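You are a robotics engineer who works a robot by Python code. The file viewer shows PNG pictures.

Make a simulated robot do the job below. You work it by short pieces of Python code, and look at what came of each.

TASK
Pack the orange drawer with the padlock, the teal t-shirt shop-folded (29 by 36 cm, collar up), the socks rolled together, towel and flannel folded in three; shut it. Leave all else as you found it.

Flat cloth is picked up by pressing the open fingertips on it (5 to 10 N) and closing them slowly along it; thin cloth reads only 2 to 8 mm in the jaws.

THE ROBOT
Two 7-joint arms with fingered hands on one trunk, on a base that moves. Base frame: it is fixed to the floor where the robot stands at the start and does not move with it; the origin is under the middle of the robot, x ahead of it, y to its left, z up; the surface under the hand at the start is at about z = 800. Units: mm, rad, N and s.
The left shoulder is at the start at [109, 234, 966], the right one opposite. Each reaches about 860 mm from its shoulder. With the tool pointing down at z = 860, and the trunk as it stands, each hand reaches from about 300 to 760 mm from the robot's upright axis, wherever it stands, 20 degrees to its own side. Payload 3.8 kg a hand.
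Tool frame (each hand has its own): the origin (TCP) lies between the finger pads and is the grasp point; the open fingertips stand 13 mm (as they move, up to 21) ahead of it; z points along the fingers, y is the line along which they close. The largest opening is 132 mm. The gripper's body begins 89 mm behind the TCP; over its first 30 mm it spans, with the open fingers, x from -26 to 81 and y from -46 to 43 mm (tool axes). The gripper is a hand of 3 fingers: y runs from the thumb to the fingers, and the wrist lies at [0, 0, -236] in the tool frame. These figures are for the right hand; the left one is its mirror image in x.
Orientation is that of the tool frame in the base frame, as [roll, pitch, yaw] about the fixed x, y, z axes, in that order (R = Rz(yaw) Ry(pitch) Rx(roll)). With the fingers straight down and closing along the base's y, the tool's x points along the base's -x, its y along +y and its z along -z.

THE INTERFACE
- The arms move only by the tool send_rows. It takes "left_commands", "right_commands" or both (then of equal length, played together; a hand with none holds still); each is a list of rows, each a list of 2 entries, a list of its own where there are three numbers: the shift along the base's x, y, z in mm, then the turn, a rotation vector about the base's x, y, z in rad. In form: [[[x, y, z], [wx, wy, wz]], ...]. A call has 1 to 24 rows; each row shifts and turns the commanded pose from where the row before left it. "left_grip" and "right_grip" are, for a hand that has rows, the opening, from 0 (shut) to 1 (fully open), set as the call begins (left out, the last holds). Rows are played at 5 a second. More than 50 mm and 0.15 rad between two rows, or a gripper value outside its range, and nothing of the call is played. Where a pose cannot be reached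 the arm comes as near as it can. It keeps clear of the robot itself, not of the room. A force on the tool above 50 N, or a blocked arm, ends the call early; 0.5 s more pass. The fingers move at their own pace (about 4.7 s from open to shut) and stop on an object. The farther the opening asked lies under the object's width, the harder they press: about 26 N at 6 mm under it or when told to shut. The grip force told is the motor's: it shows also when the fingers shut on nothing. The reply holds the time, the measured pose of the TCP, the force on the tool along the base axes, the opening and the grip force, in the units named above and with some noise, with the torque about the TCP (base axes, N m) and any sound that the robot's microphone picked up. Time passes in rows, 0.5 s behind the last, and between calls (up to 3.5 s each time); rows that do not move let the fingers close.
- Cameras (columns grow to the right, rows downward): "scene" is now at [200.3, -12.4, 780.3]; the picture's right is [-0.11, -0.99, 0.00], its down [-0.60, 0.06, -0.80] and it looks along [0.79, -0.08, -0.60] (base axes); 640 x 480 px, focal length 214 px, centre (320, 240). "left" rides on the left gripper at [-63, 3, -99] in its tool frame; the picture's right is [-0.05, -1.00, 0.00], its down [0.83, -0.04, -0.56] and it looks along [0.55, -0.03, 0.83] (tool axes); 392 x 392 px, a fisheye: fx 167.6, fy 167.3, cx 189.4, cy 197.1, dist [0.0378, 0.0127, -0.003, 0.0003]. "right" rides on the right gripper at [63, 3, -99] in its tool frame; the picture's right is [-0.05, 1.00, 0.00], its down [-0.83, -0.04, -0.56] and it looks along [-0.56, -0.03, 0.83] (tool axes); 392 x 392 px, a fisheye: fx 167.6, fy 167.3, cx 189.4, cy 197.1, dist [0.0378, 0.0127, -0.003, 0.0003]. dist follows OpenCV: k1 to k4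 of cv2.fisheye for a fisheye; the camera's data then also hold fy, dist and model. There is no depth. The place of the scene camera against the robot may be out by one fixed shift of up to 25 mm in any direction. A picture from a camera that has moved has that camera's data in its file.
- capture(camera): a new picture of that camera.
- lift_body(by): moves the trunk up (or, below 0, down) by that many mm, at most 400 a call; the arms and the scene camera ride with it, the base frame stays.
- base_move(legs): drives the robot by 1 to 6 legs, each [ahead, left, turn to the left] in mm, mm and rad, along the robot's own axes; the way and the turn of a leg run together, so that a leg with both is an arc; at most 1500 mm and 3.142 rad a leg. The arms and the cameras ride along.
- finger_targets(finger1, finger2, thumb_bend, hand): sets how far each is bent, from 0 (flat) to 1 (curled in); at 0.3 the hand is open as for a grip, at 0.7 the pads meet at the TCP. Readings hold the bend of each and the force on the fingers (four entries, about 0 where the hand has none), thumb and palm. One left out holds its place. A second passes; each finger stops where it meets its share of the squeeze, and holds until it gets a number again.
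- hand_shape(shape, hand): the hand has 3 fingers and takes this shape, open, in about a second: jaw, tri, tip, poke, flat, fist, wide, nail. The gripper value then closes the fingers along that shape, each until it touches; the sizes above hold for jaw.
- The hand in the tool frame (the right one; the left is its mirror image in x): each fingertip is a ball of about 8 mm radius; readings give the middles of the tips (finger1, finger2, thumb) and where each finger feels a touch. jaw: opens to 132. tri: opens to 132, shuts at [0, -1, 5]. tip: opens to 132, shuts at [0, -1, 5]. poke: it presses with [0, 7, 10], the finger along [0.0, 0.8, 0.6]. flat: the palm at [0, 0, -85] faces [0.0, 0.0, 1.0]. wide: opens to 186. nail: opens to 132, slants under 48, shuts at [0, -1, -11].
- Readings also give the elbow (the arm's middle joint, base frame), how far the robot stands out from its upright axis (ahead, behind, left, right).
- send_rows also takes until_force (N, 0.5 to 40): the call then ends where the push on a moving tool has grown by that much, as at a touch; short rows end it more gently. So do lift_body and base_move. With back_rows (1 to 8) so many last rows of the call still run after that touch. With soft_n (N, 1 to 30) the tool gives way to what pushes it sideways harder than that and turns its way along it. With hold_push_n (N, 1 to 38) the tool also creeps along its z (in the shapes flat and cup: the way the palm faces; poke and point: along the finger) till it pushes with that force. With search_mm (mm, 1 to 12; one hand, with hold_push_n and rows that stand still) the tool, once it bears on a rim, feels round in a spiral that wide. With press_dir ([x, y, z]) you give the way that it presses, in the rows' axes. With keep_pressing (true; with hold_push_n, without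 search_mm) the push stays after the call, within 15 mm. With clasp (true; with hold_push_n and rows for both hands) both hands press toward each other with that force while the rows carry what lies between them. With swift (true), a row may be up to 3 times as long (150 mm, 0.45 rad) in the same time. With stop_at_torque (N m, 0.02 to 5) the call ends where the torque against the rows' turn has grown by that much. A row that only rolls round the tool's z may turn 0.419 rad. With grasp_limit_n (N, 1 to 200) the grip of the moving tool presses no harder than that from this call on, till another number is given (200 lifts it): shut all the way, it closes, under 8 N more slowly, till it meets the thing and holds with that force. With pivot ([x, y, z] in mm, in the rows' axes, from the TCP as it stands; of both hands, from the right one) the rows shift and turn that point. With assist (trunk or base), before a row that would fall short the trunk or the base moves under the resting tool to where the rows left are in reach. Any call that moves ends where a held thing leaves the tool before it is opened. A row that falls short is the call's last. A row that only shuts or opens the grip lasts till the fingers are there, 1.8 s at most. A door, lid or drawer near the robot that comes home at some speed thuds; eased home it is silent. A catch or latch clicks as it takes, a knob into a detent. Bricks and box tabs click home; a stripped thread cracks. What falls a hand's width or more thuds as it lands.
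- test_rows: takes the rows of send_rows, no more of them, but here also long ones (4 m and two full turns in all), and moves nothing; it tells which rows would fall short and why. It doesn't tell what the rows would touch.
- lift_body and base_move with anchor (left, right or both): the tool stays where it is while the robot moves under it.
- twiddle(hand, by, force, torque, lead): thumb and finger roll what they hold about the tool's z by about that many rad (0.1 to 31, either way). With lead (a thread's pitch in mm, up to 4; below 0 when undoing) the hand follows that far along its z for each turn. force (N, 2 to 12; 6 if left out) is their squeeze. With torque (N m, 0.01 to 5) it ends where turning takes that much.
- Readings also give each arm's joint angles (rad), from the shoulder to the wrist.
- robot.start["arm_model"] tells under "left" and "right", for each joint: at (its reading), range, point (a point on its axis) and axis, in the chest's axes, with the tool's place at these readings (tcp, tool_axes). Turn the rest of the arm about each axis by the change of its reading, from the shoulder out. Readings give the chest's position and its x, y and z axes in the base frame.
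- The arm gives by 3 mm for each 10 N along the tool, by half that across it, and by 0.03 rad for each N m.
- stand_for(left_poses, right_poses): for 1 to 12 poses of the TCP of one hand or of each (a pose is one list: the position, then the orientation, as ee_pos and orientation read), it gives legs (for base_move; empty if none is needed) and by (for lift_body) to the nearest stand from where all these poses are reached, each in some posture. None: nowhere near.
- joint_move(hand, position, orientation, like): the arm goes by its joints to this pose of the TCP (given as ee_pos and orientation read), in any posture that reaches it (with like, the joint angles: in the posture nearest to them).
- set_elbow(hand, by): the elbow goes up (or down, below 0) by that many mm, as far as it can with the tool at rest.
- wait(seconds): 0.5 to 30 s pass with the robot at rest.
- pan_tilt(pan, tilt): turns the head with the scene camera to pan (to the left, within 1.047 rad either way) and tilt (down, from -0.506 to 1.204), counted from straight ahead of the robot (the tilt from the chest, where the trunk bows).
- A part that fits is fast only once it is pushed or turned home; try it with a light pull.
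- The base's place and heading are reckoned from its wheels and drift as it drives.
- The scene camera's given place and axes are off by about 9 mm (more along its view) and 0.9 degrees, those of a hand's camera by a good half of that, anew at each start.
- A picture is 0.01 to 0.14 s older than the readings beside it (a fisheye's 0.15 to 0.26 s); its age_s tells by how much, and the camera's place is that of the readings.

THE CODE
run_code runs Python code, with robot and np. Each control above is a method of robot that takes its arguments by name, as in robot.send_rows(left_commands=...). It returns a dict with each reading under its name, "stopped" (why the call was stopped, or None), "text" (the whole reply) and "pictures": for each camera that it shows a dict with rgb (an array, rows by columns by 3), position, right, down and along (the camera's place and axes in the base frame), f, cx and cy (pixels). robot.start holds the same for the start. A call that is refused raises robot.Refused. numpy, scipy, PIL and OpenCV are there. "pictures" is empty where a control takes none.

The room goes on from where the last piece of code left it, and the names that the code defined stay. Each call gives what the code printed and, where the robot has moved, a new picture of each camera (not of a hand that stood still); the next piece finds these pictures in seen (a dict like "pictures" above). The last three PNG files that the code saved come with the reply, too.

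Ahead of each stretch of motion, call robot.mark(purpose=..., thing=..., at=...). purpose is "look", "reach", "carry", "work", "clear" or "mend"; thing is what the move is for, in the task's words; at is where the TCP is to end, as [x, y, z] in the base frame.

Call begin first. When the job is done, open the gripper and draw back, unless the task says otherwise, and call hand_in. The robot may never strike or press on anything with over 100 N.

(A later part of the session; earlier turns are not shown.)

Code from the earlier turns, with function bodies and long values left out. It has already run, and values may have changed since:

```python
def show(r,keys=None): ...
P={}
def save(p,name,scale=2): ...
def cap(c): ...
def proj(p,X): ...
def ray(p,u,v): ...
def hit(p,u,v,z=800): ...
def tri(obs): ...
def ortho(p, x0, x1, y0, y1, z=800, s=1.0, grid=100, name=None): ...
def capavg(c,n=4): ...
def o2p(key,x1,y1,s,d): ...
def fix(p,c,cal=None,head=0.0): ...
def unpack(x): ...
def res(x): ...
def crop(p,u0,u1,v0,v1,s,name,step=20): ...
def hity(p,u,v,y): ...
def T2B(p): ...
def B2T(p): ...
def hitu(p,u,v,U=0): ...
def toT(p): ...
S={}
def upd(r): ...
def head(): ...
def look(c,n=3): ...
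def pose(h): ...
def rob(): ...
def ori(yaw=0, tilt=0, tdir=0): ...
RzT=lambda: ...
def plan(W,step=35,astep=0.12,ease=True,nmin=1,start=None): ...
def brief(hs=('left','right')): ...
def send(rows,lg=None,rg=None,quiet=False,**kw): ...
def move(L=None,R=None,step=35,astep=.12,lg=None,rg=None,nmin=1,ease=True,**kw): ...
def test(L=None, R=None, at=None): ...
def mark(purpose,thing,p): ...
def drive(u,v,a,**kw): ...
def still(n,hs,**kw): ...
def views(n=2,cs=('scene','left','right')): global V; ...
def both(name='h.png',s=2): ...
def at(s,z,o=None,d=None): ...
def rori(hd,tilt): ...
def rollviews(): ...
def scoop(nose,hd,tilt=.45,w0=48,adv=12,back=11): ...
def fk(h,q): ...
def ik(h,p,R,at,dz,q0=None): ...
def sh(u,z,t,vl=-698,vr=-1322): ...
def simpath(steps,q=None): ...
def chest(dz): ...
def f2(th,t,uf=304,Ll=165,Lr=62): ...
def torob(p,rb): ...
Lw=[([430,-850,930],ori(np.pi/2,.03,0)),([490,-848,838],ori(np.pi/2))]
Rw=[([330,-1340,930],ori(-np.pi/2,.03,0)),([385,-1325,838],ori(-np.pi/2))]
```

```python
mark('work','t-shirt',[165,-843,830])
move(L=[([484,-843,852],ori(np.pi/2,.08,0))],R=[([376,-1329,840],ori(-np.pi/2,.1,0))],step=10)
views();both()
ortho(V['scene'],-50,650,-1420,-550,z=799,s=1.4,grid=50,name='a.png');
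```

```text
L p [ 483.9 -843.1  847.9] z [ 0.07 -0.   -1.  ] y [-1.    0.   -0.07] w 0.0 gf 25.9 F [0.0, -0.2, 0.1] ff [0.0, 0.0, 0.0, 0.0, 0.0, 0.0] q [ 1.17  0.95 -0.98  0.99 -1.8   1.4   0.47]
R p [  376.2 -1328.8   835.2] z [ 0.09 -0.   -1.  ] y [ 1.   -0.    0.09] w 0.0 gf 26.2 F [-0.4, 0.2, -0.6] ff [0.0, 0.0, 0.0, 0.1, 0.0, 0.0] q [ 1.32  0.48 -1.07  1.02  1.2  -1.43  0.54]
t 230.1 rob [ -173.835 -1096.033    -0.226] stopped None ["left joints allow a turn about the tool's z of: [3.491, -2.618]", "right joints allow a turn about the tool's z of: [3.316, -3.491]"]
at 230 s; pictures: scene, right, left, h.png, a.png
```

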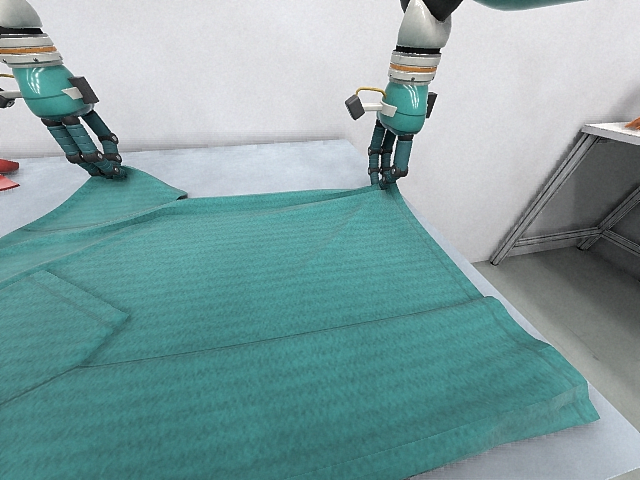

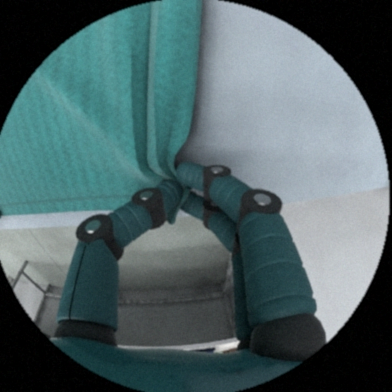

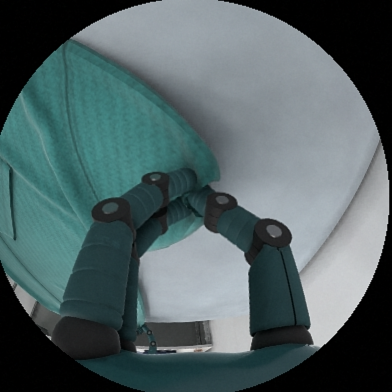

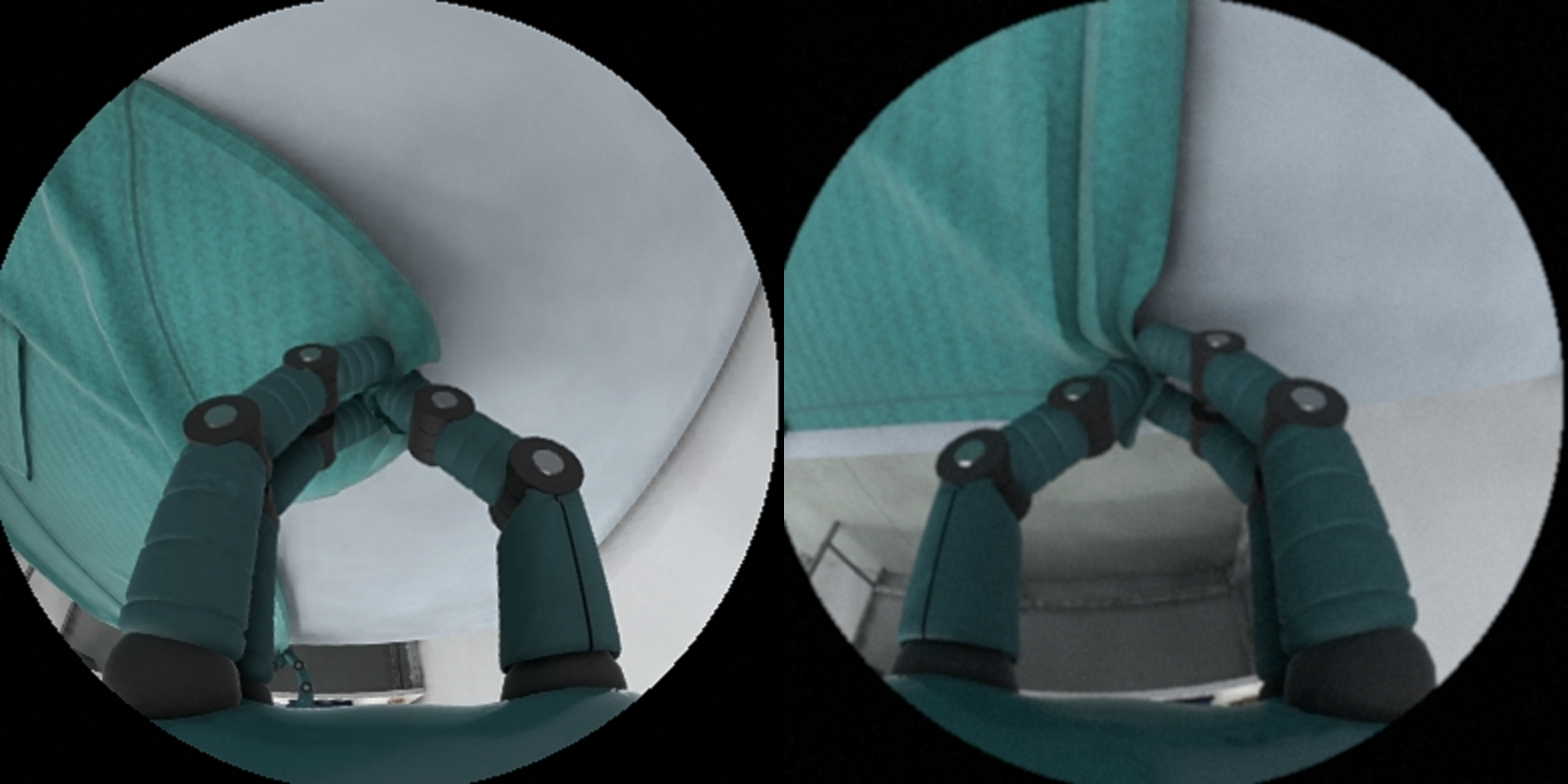

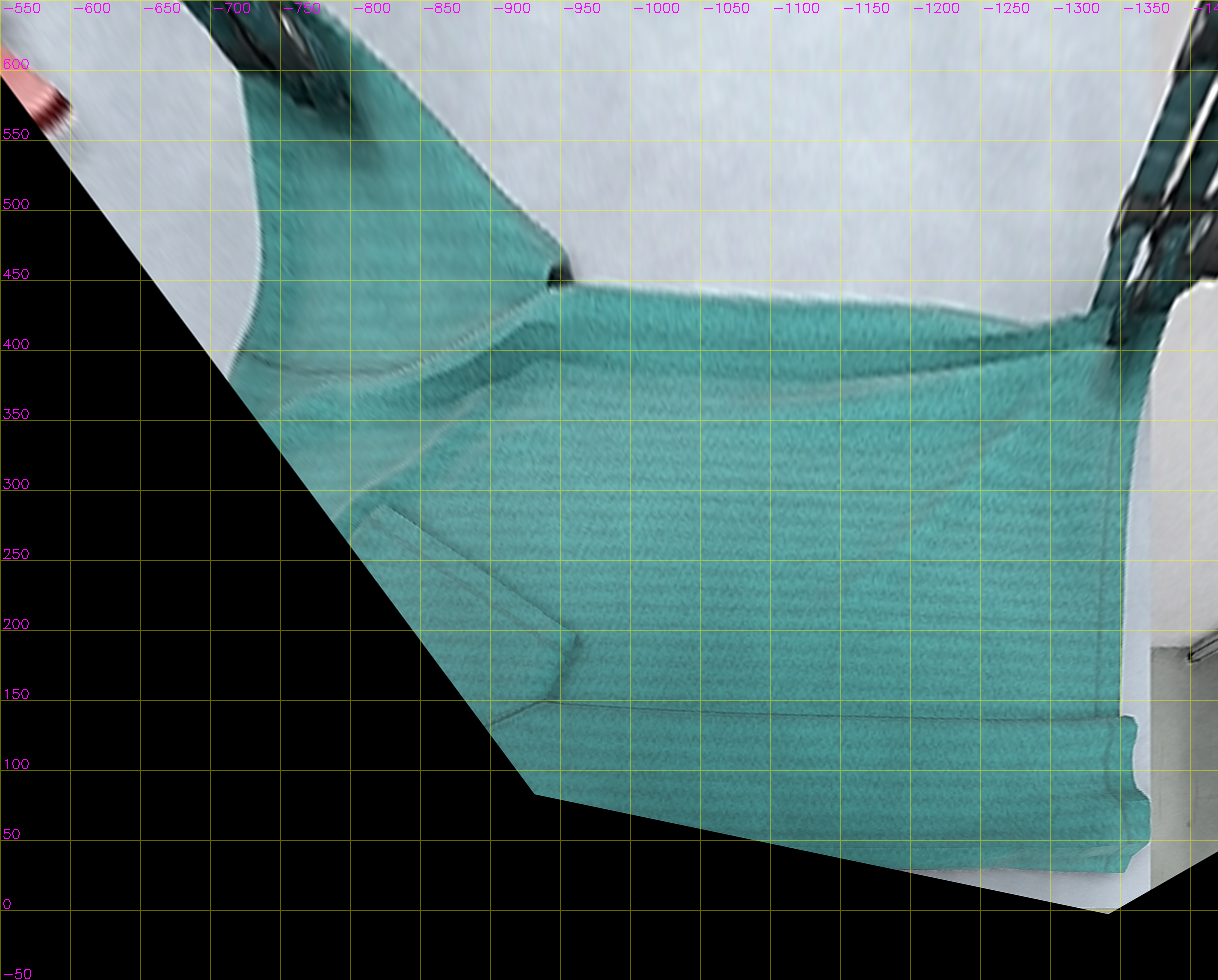

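```python
def g2(th,t,kl=.84,kr=.9):
    return ([326+164*np.cos(th),-843,812+164*kl*np.sin(th)],ori(np.pi/2,t,0)),([316+63*np.cos(th),-1329,816+63*kr*np.sin(th)],ori(-np.pi/2,t*1.2,0))
a=[g2(.7,.2),g2(1.15,.28),g2(1.6,.35)]
move(L=[x[0] for x in a],R=[x[1] for x in a],step=16)
drive(-265,-1060,-.1,anchor='both')
a=[g2(2.05,.42),g2(2.5,.48),g2(2.8,.5)]
test(L=[x[0] for x in a],R=[x[1] for x in a])
move(L=[x[0] for x in a],R=[x[1] for x in a],step=14)
views();both()
ortho(V['scene'],-50,650,-1420,-550,z=801,s=1.4,grid=50,name='a.png');
```

```text
L p [ 321.4 -842.3  950.7] z [ 0.34  0.   -0.94] y [-0.94 -0.   -0.34] w 0.0 gf 25.7 F [0.5, -0.3, 0.2] ff [0.0, 0.0, 0.0, 0.1, 0.0, 0.0] q [ 0.91  1.56 -0.81  2.17 -1.88  1.31  1.14]
R p [  314.1 -1328.6   873.2] z [ 0.41  0.   -0.91] y [ 0.91 -0.    0.41] w 0.0 gf 25.7 F [-0.2, 0.1, -0.2] ff [0.1, 0.1, 0.0, 0.1, 0.0, 0.0] q [ 1.15  0.81 -1.06  1.79  0.92 -1.35  0.97]
t 234.3 rob [ -173.835 -1096.033    -0.226] stopped None ["left joints allow a turn about the tool's z of: [4.189, -1.92]", "right joints allow a turn about the tool's z of: [3.142, -4.712]"]
L p [ 320.7 -842.4  950.3] z [ 0.34 -0.   -0.94] y [-0.94 -0.   -0.34] w 0.0 gf 26.4 F [0.2, -0.1, -0.1] ff [0.1, 0.0, 0.1, 0.1, 0.0, 0.0] q [ 1.19  1.08 -0.91  1.67 -1.97  1.45  0.91]
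R p [  313.1 -1328.1   874.2] z [ 0.41  0.   -0.91] y [0.91 0.   0.41] w 0.0 gf 26.0 F [-0.3, 0.1, -0.6] ff [0.1, 0.0, 0.1, 0.0, 0.0, 0.1] q [ 1.15  0.87 -0.99  1.5   1.01 -1.24  0.76]
t 237.3 rob [ -268.238 -1062.456    -0.1  ] stopped None []
every row is in reach
L p [ 170.9 -843.1  858. ] z [ 0.48 -0.   -0.88] y [-0.88 -0.   -0.48] w 0.0 gf 26.2 F [0.5, -0.2, 0.1] ff [0.1, 0.0, 0.1, 0.0, 0.0, 0.0] q [ 0.78  1.24 -0.97  2.31 -2.45  1.36  1.39]
R p [  256.8 -1329.5   834.5] z [ 0.57  0.   -0.82] y [0.82 0.   0.57] w 0.0 gf 26.0 F [-0.6, -0.3, -0.1] ff [0.1, 0.0, 0.1, 0.1, 0.1, 0.0] q [ 0.92  0.98 -1.    1.84  0.67 -1.13  1.02]
t 241.0 rob [ -268.337 -1062.47     -0.1  ] stopped None ["left joints allow a turn about the tool's z of: [5.236, -2.443]", "right joints allow a turn about the tool's z of: [3.316, -5.236]"]
at 241 s; pictures: scene, right, left, h.png, a.png
```

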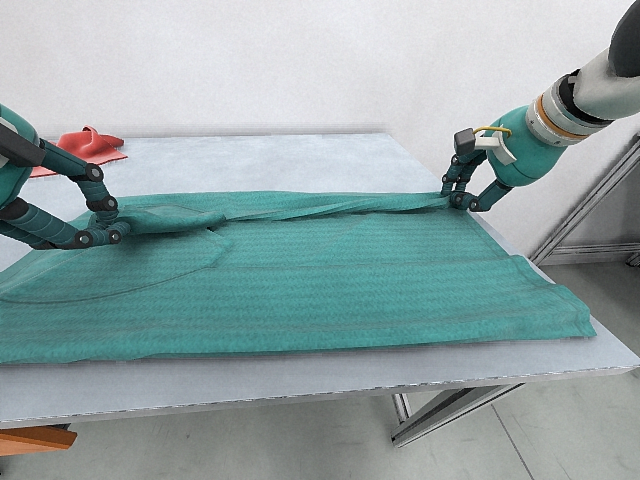

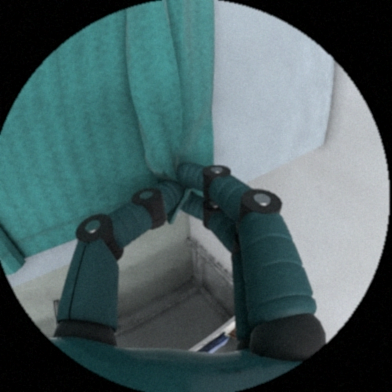

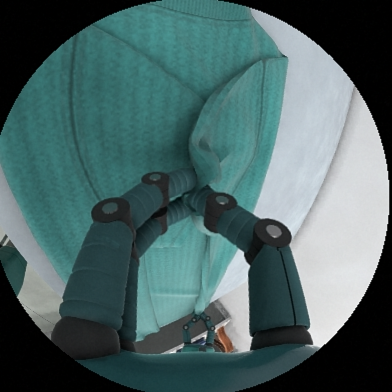

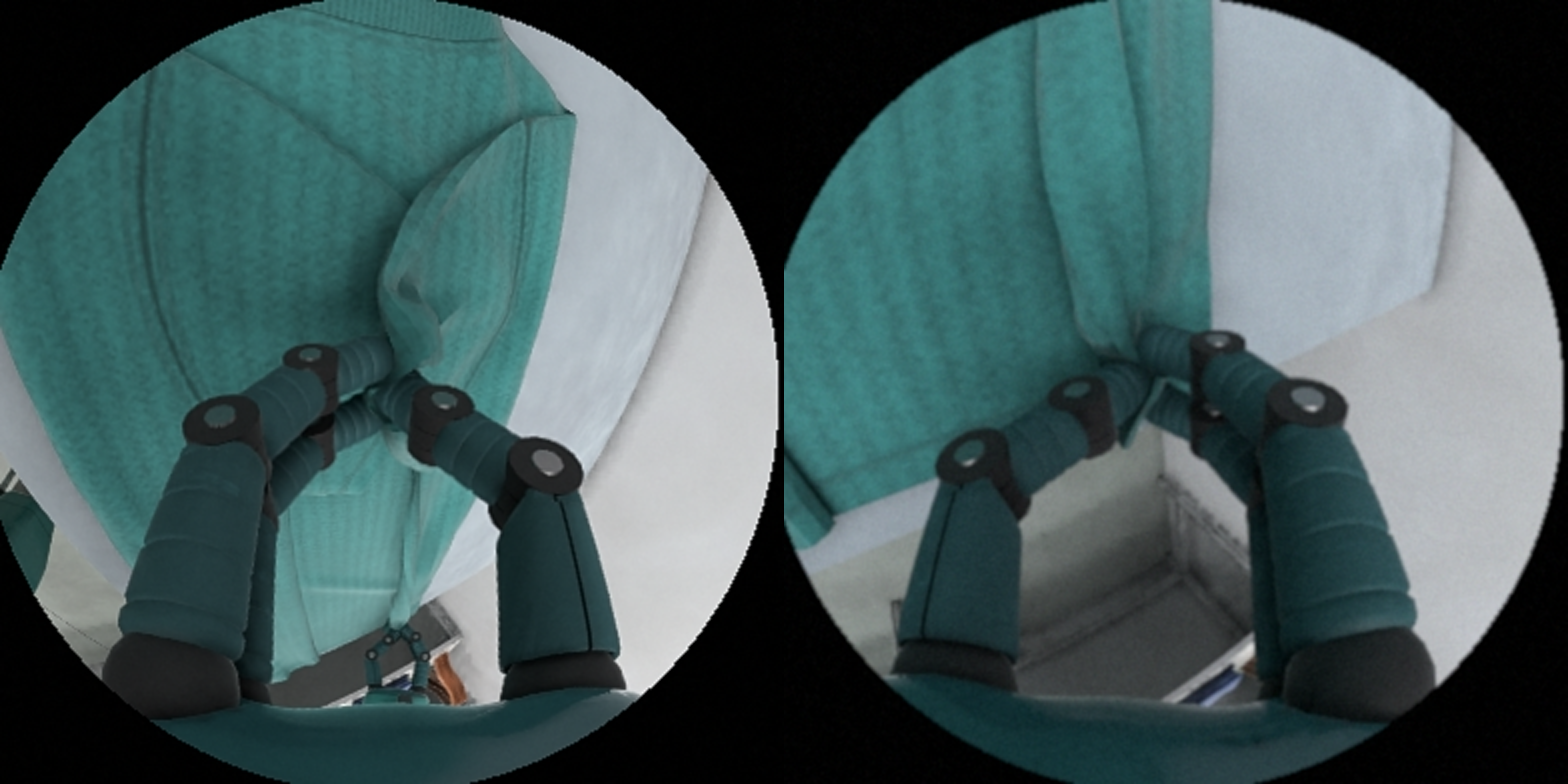

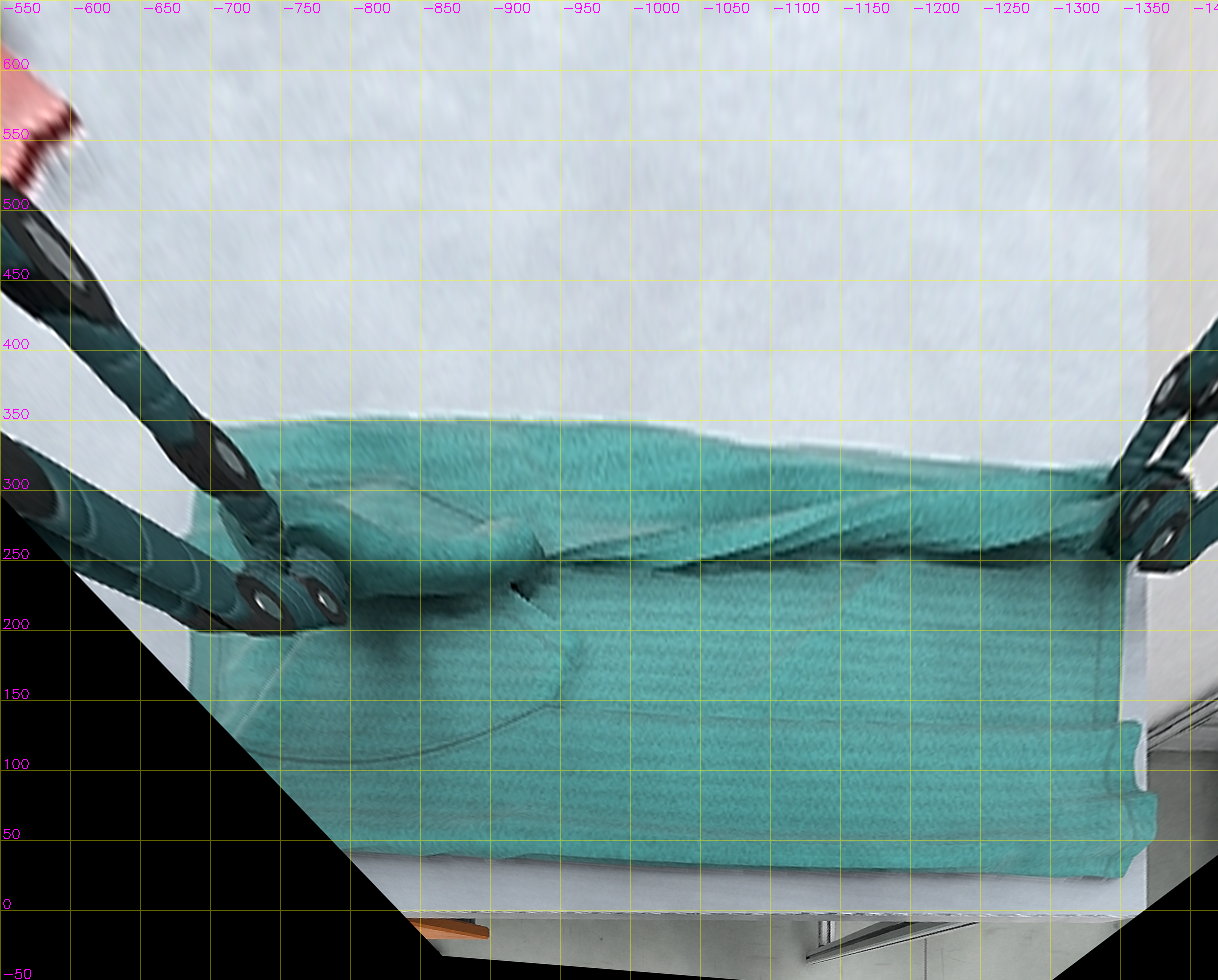

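```python
ortho(V['left'],-20,420,-1100,-600,z=812,s=2,grid=25,name='a.png')
ortho(V['right'],-20,420,-1420,-1100,z=810,s=2,grid=25,name='b.png')
crop(V['scene'],0,520,160,300,2.5,'c.png',40)
```

```text
at 241 s; pictures: a.png, b.png, c.png
```

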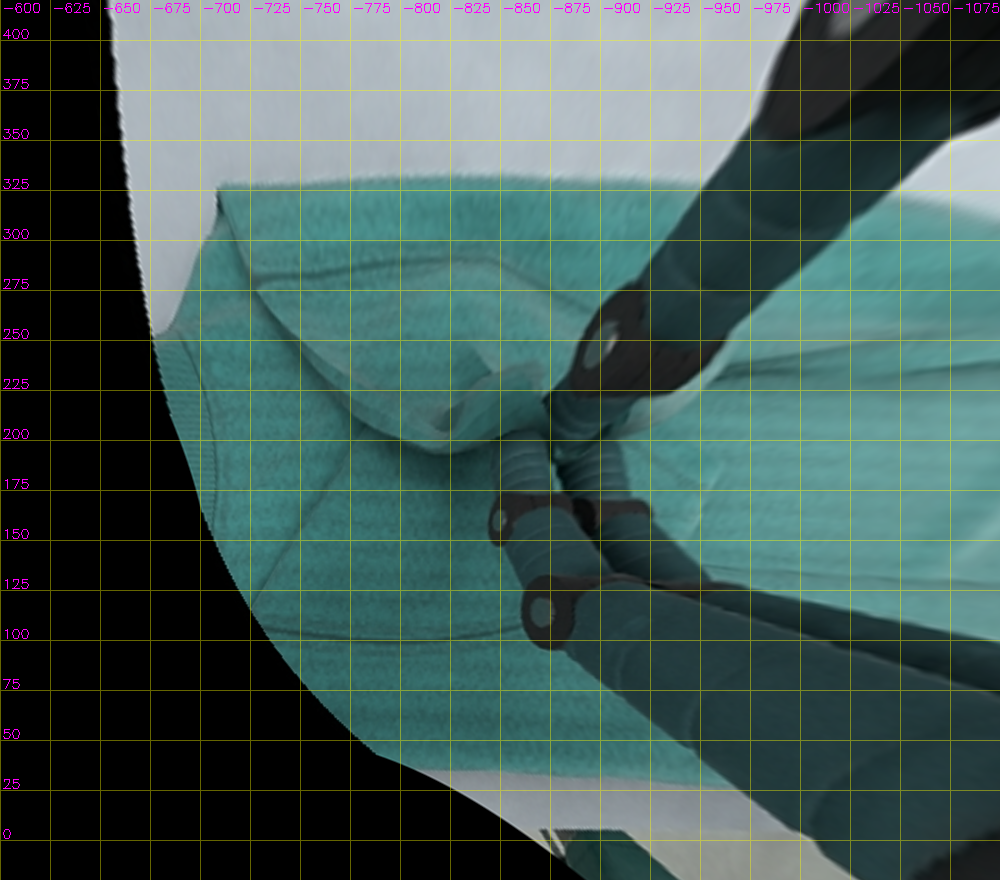

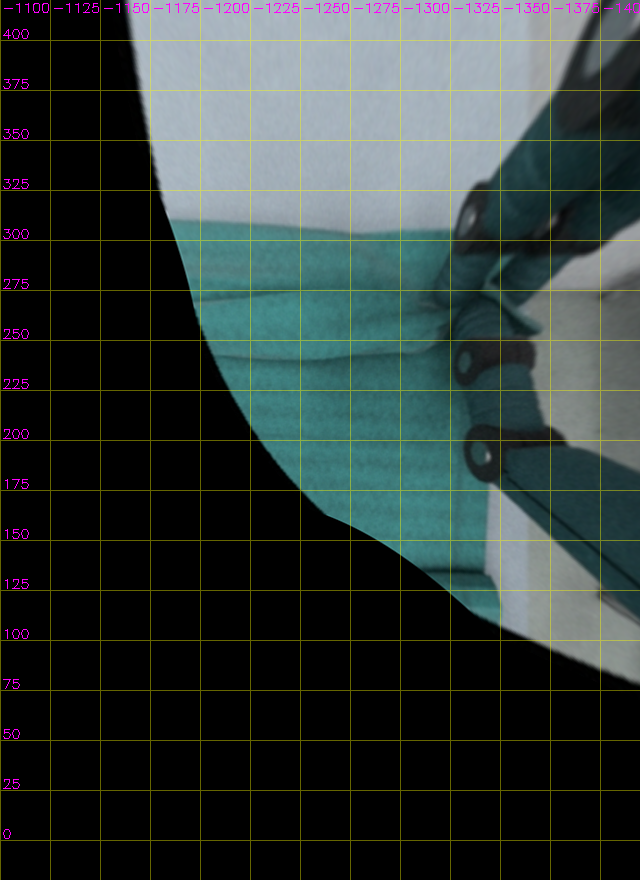

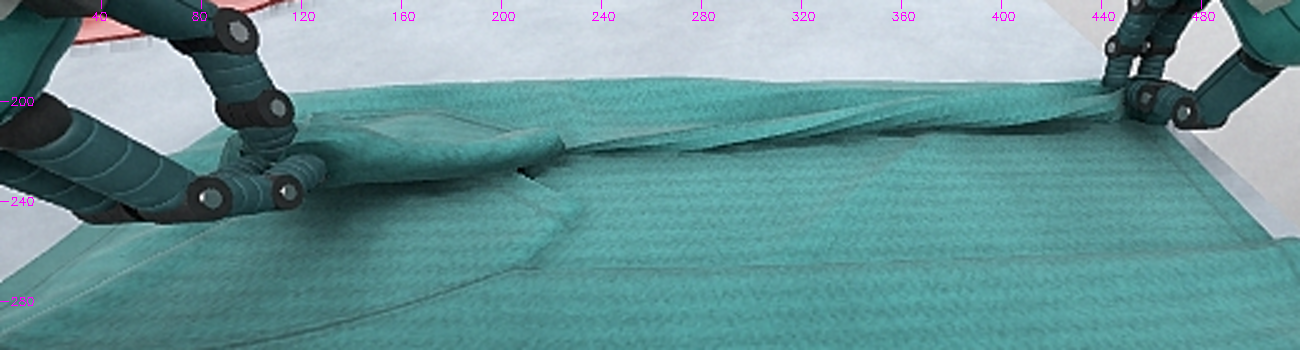

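```python
move(L=[([152,-843,829],ori(np.pi/2,.45,0))],R=[([257,-1329,830],ori(-np.pi/2,.52,0))],step=9)
mark('clear','t-shirt',[150,-800,1010])
move(L=[[148,-843,834]],R=[[254,-1329,835]],lg=.18,rg=.18,nmin=5,ease=False,quiet=True)
move(L=[([142,-843,875],ori(np.pi/2,.35,0)),([170,-790,1020],ori(1.3,.03,0))],R=[([245,-1329,875],ori(-np.pi/2,.4,0)),([200,-1220,1030],ori(-1.3,.03,0))],lg=.33,rg=.33,step=30)
views();P['s8'],P['l8'],P['r8']=V['scene'],V['left'],V['right']
ortho(V['scene'],-50,450,-1420,-600,z=803,s=1.5,grid=50,name='a.png')
ortho(V['left'],-50,450,-1420,-600,z=808,s=1.5,grid=50,name='b.png')
ortho(V['right'],-50,450,-1420,-600,z=808,s=1.5,grid=50,name='c.png');
```

```text
L p [ 152.6 -843.2  829.5] z [ 0.43  0.   -0.9 ] y [-0.9   0.   -0.43] w 0.0 gf 25.7 F [0.5, -0.4, 0.3] ff [0.0, 0.0, 0.0, 0.1, 0.0, 0.0] q [ 0.76  1.22 -1.02  2.3  -2.47  1.35  1.4 ]
R p [  257.  -1328.6   829.9] z [ 0.5  -0.   -0.87] y [0.87 0.   0.5 ] w 0.0 gf 26.2 F [-0.3, -0.1, 0.1] ff [0.1, 0.1, 0.0, 0.0, 0.0, 0.0] q [ 0.96  0.96 -1.    1.79  0.77 -1.17  0.96]
t 242.7 rob [ -268.351 -1062.371    -0.1  ] stopped None ["left joints allow a turn about the tool's z of: [5.236, -2.443]", "right joints allow a turn about the tool's z of: [3.316, -5.061]"]
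L p [ 170.3 -789.8 1020.1] z [ 0.03 -0.   -1.  ] y [-0.96  0.27 -0.03] w 43.9 gf 0.1 F [0.2, -0.5, 0.4] ff [0.0, 0.1, 0.0, 0.0, 0.0, 0.0] q [ 1.18  1.4  -0.79  1.98 -1.48  1.7   0.68]
R p [  200.1 -1220.1  1030.2] z [ 0.03  0.   -1.  ] y [0.97 0.26 0.03] w 42.9 gf 0.1 F [-0.4, -0.6, -0.4] ff [0.1, 0.0, 0.0, 0.0, 0.1, 0.0] q [ 1.53  0.8  -1.    1.62  1.56 -1.78  0.77]
t 246.9 rob [ -268.351 -1062.371    -0.1  ] stopped None ["left joints allow a turn about the tool's z of: [3.665, -2.269]", "right joints allow a turn about the tool's z of: [2.269, -3.665]"]
at 247 s; pictures: scene, right, left, a.png, b.png, c.png
```

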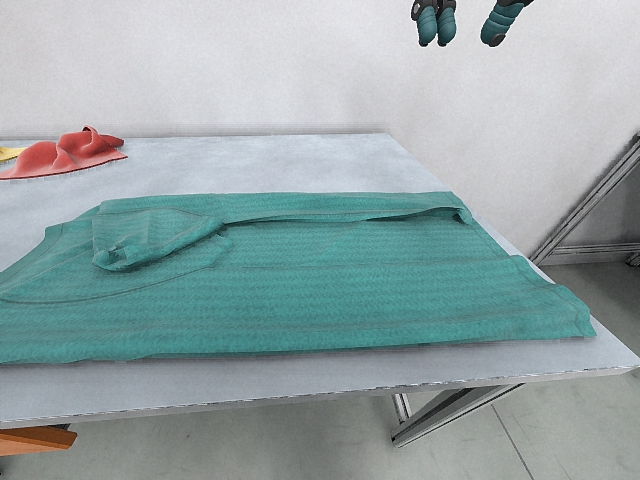

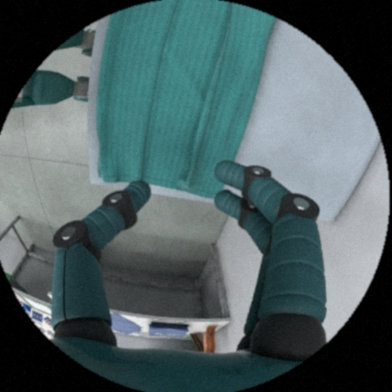

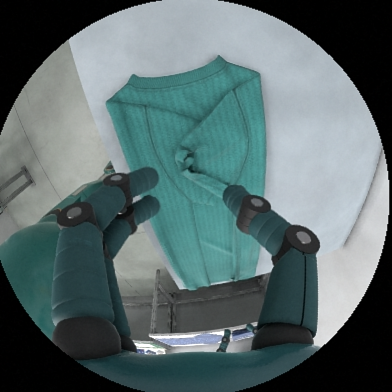

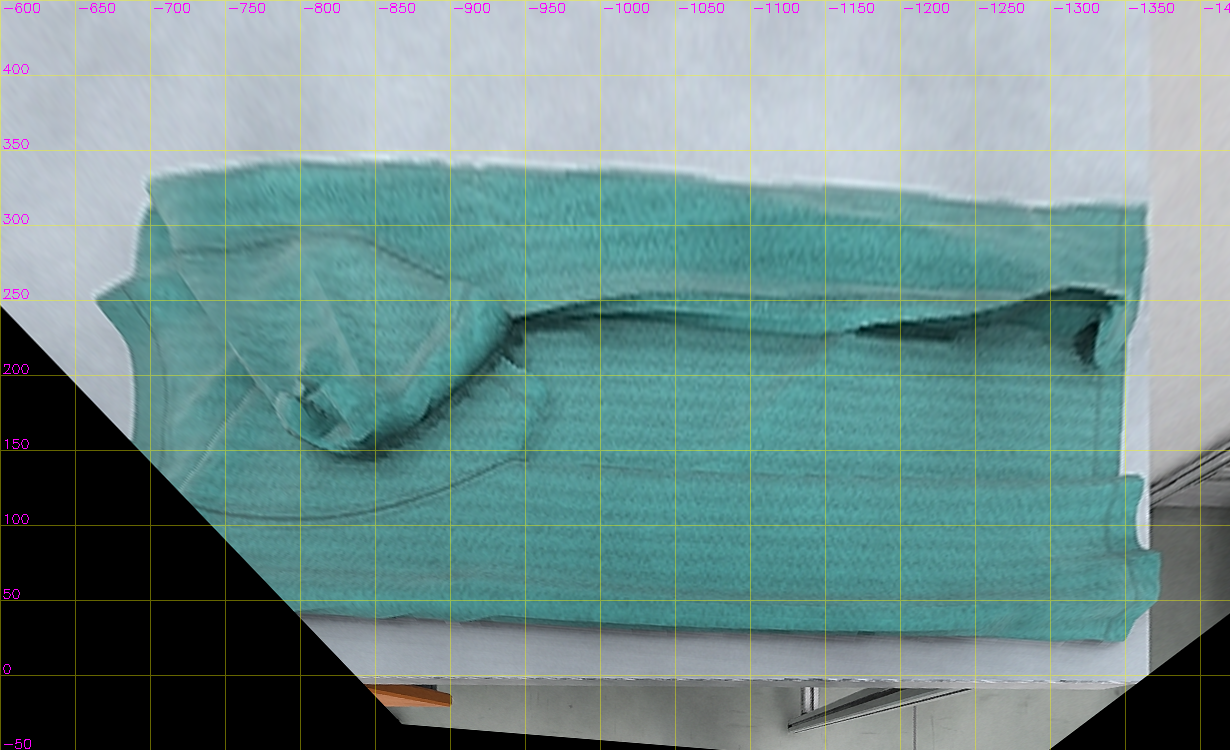

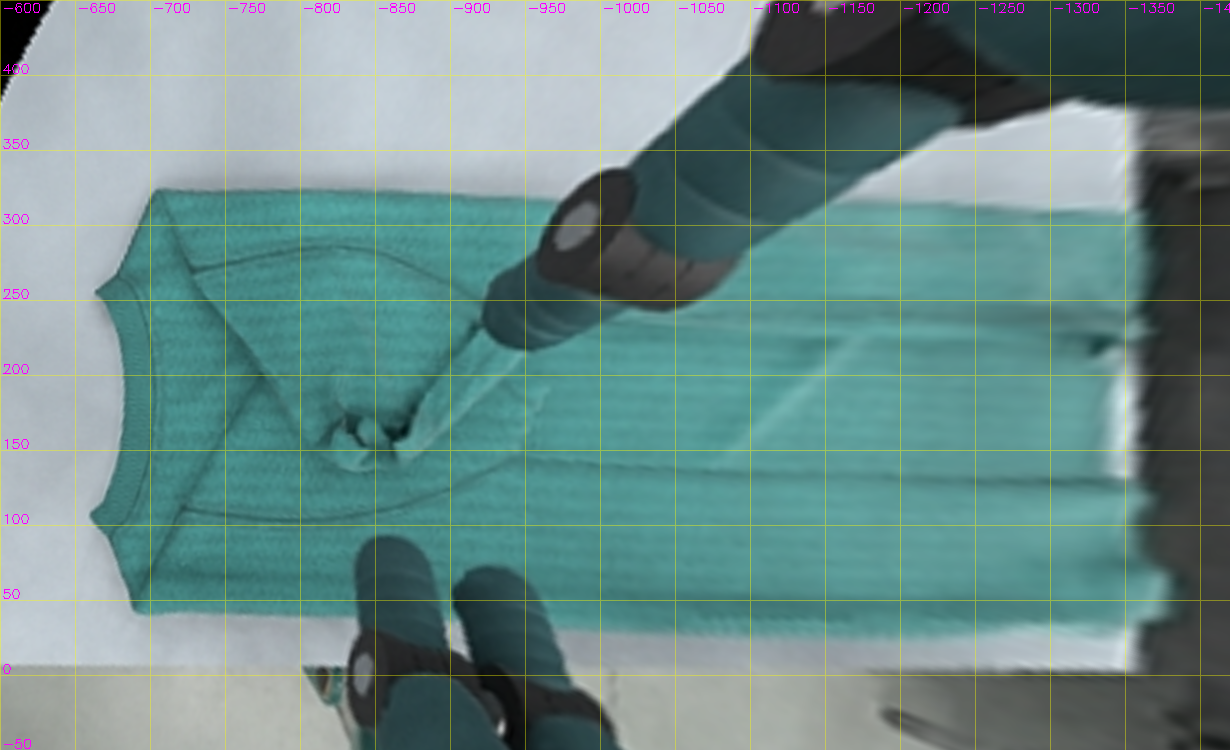

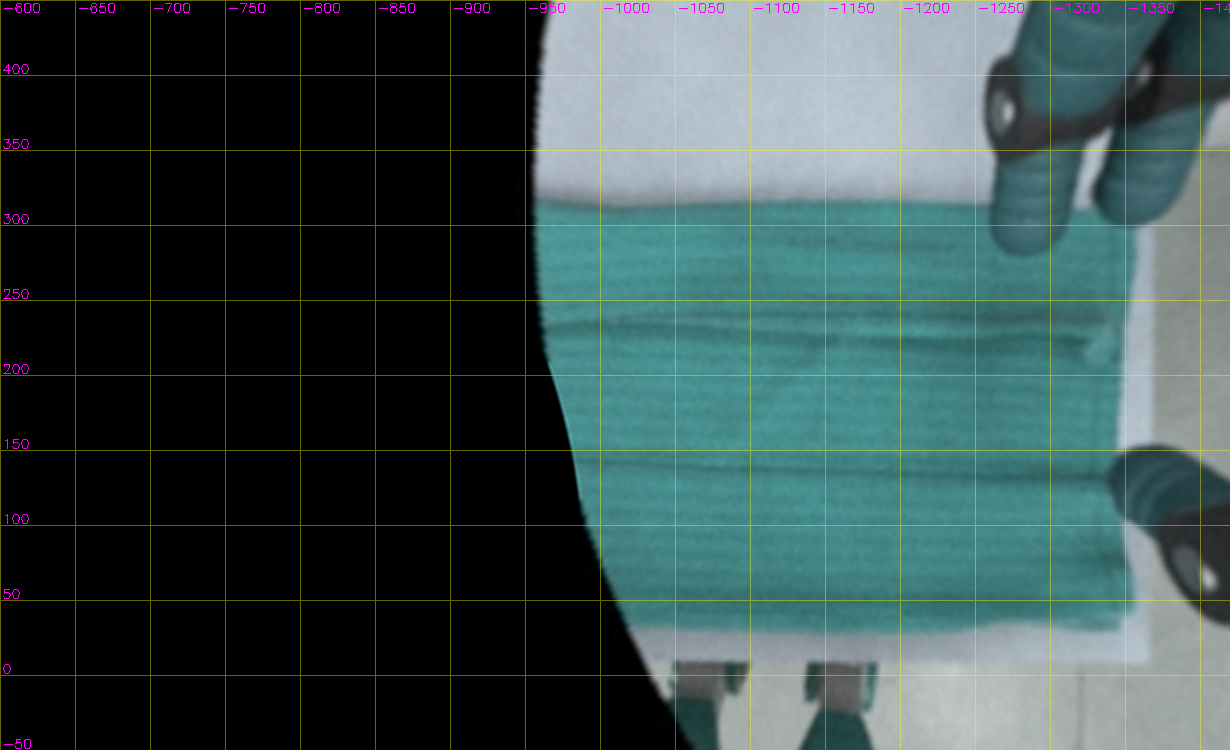

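```python
V['scene']=look('scene',6);V['left']=look('left',6)
crop(V['scene'],40,280,180,310,5,'a.png')
crop(V['left'],120,280,60,230,6,'b.png')
crop(V['scene'],300,620,170,350,4,'c.png')
```

```text
at 247 s; pictures: a.png, b.png, c.png
```

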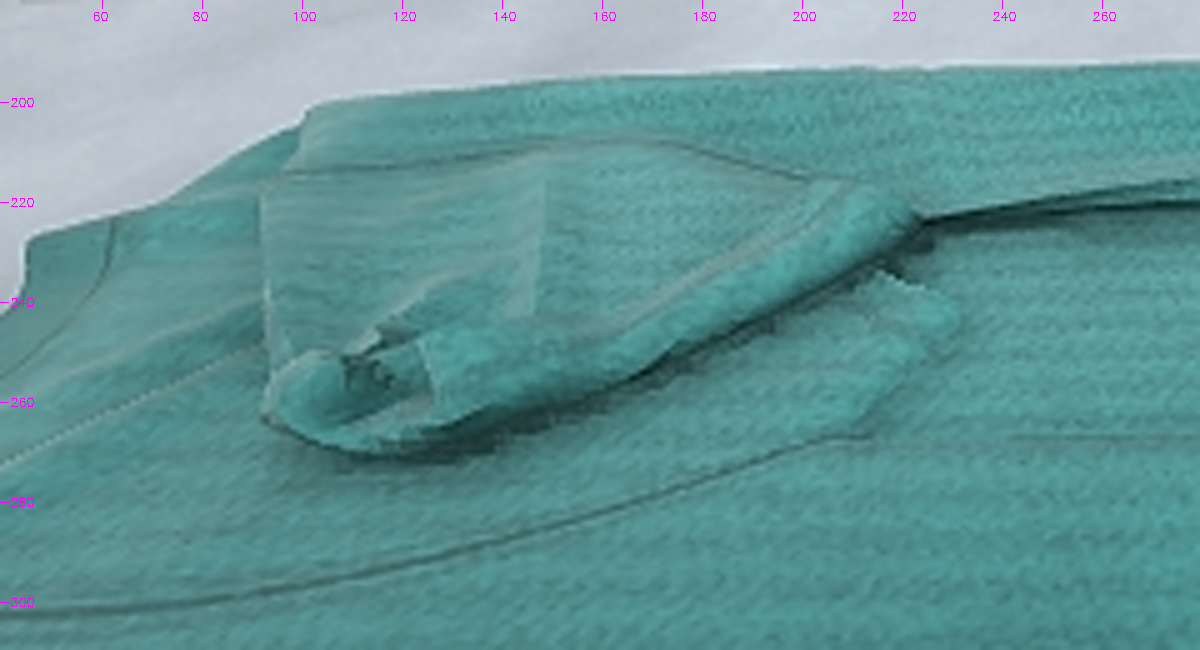

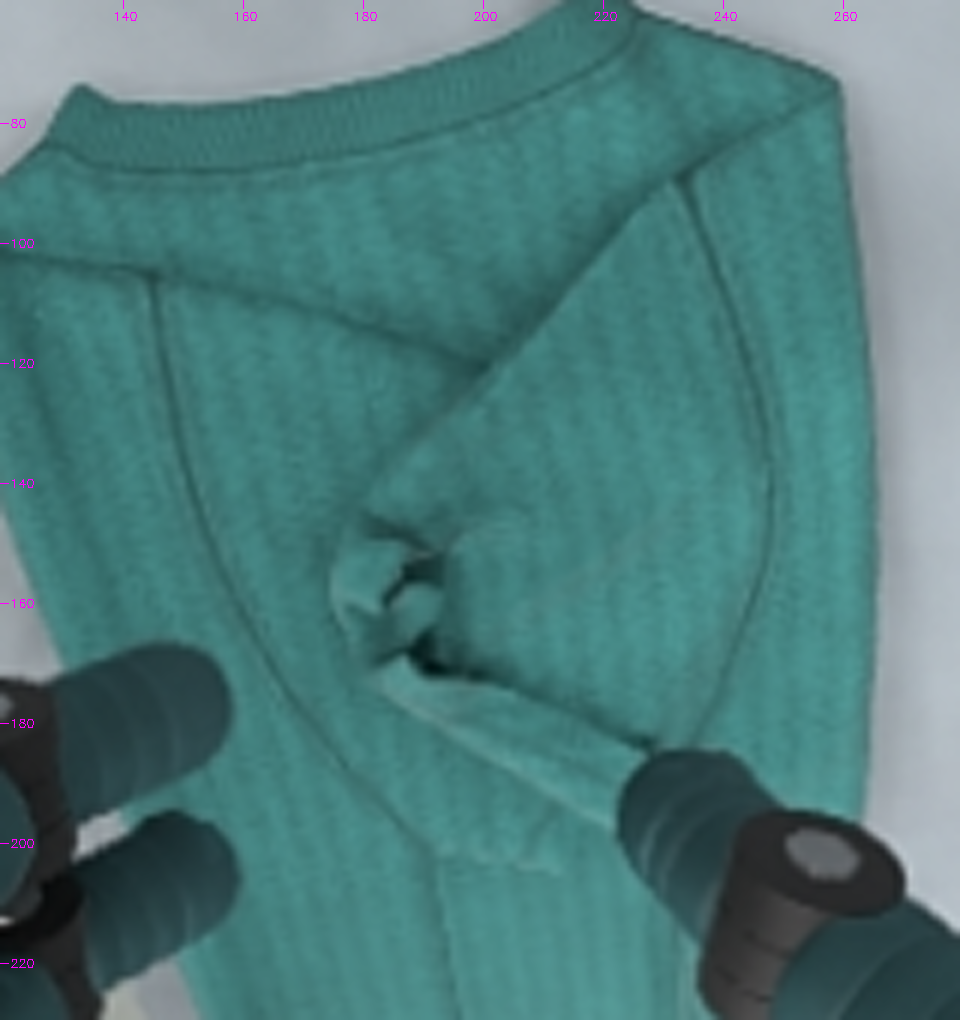

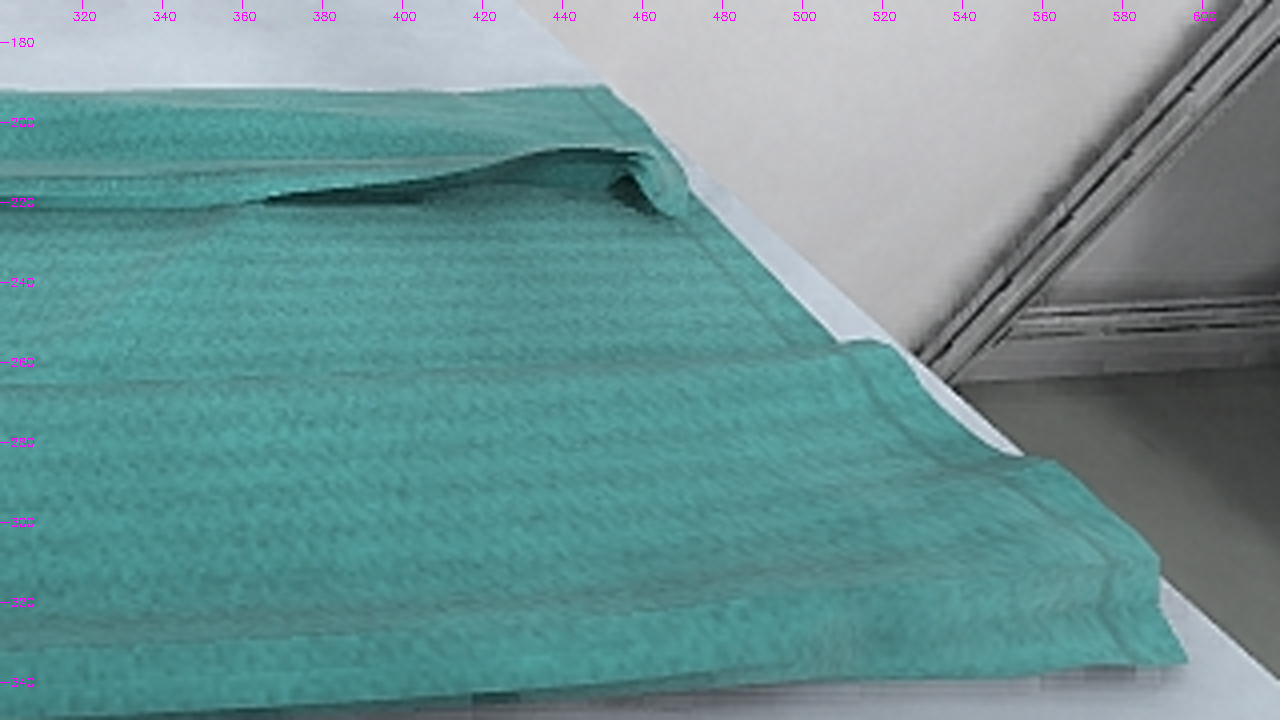

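```python
def hm(v,z,t,du=0): return ([282+du,v,z],ori(0,t,-np.pi/2)),([58+du,v,z],ori(0,t,-np.pi/2))
st=[hm(-1334,900,-.08),hm(-1334,813,-.08),hm(-1310,813,-.08),hm(-1300,980,0),hm(-1290,1125,0)]
for a0 in([-265,-1180,-.5],[-260,-1220,-.4],[-255,-1170,-.6]):
    print(a0);test(L=[x[0] for x in st],R=[x[1] for x in st],at=a0)
en=[hm(-1290,1125,0),hm(-1150,1050,.2),hm(-1020,910,.4,8),hm(-965,835,.45,10)]
for a0 in([-265,-950,-.5],[-265,-1020,-.5],[-280,-950,-.6],[-280,-1000,-.7]):
    print(a0);test(L=[x[0] for x in en],R=[x[1] for x in en],at=a0)
```

```text
[-265, -1180, -0.5]
every row is in reach
[-260, -1220, -0.4]
every row is in reach
[-255, -1170, -0.6]
every row is in reach
[-265, -950, -0.5]
left hand would fall short: row 1, 2 (row 1: the arm is stretched; short by 79.0 mm and 0.175 rad; another posture of the arm reaches the last pose; with assist the robot looks for a place from which the rows are in reach)
[-265, -1020, -0.5]
left hand would fall short: row 1 (row 1: the arm is stretched; short by 18.0 mm and 0.035 rad; another posture of the arm reaches the last pose; with assist the robot looks for a place from which the rows are in reach)
right hand would fall short: row 4 (row 4: joint 2 at its end (1 is at the shoulder); short by 16.0 mm and 0.017 rad; the last pose is in reach with the trunk moved by -50.0 mm; with assist the robot looks for a place from which the rows are in reach)
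[-280, -950, -0.6]
left hand would fall short: row 1, 2 (row 1: the arm is stretched; short by 61.0 mm and 0.122 rad; another posture of the arm reaches the last pose; with assist the robot looks for a place from which the rows are in reach)
[-280, -1000, -0.7]
right hand would fall short: row 4 (row 4: joint 2 at its end (1 is at the shoulder); short by 58.0 mm and 0.017 rad; no clear posture reaches the last pose from here; it does with the base 0.0 mm ahead and 100.0 to the left; it does with the tool turned by [0.244, -0.07, 0.087] rad about the base axes; with assist the robot looks for a place from which the rows are in reach)
at 247 s; pictures: scene
```

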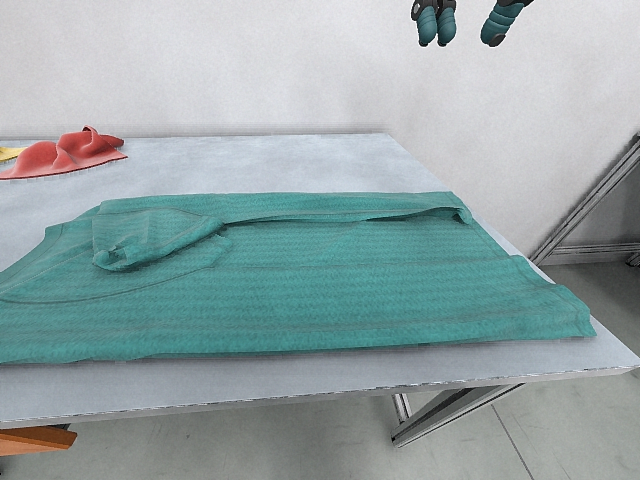

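```python
mark('reach','t-shirt',[58,-1334,815])
drive(-265,-1180,-.5)
upd(robot.pan_tilt(pan=0.45,tilt=0.8))
a=[hm(-1334,845,-.08)]
Lw=[([290,-1270,940],ori(.25))]+[x[0] for x in a];Rw=[([70,-1400,940],ori(-.5))]+[x[1] for x in a]
test(L=Lw,R=Rw)
move(L=Lw,R=Rw,lg=.35,rg=.35,step=32,astep=.135)
views()
ortho(V['left'],150,400,-1420,-1200,z=806,s=3,grid=25,name='a.png')
ortho(V['right'],-40,210,-1420,-1200,z=806,s=3,grid=25,name='b.png');
```

```text
L p [  244.2 -1108.9  1019.9] z [ 0.03 -0.01 -1.  ] y [-0.77  0.63 -0.03] w 43.9 gf 0.0 F [0.1, -0.3, 0.3] ff [0.0, 0.0, 0.1, 0.0, 0.0, 0.0] q [ 1.18  1.4  -0.79  1.98 -1.48  1.7   0.68]
R p [   99.7 -1515.1  1030. ] z [ 0.03 -0.01 -1.  ] y [ 0.99 -0.15  0.03] w 42.9 gf 0.0 F [-0.6, 0.0, -0.3] ff [0.1, 0.1, 0.1, 0.1, 0.1, 0.0] q [ 1.53  0.8  -1.    1.62  1.56 -1.78  0.77]
t 248.9 rob [ -266.5   -1184.134    -0.506] stopped None []
every row is in reach
L p [  281.6 -1334.2   845. ] z [-0.    0.08 -1.  ] y [0.   1.   0.08] w 45.8 gf 0.0 F [0.0, -0.2, 0.6] ff [0.1, 0.1, 0.1, 0.1, 0.0, 0.0] q [ 1.35  0.55 -1.15  1.1  -1.83  1.57 -0.28]
R p [   58.4 -1334.4   845.1] z [ 0.    0.08 -1.  ] y [-0.01  1.    0.08] w 45.5 gf 0.0 F [-0.8, -0.2, -0.2] ff [0.0, 0.1, 0.0, 0.0, 0.0, 0.0] q [ 1.33  0.48 -1.27  1.79  1.3  -1.49 -0.54]
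t 253.7 rob [ -266.486 -1184.233    -0.508] stopped None ["left joints allow a turn about the tool's z of: [2.618, -3.316]", "right joints allow a turn about the tool's z of: [3.84, -2.443]"]
at 254 s; pictures: scene, right, left, a.png, b.png
```

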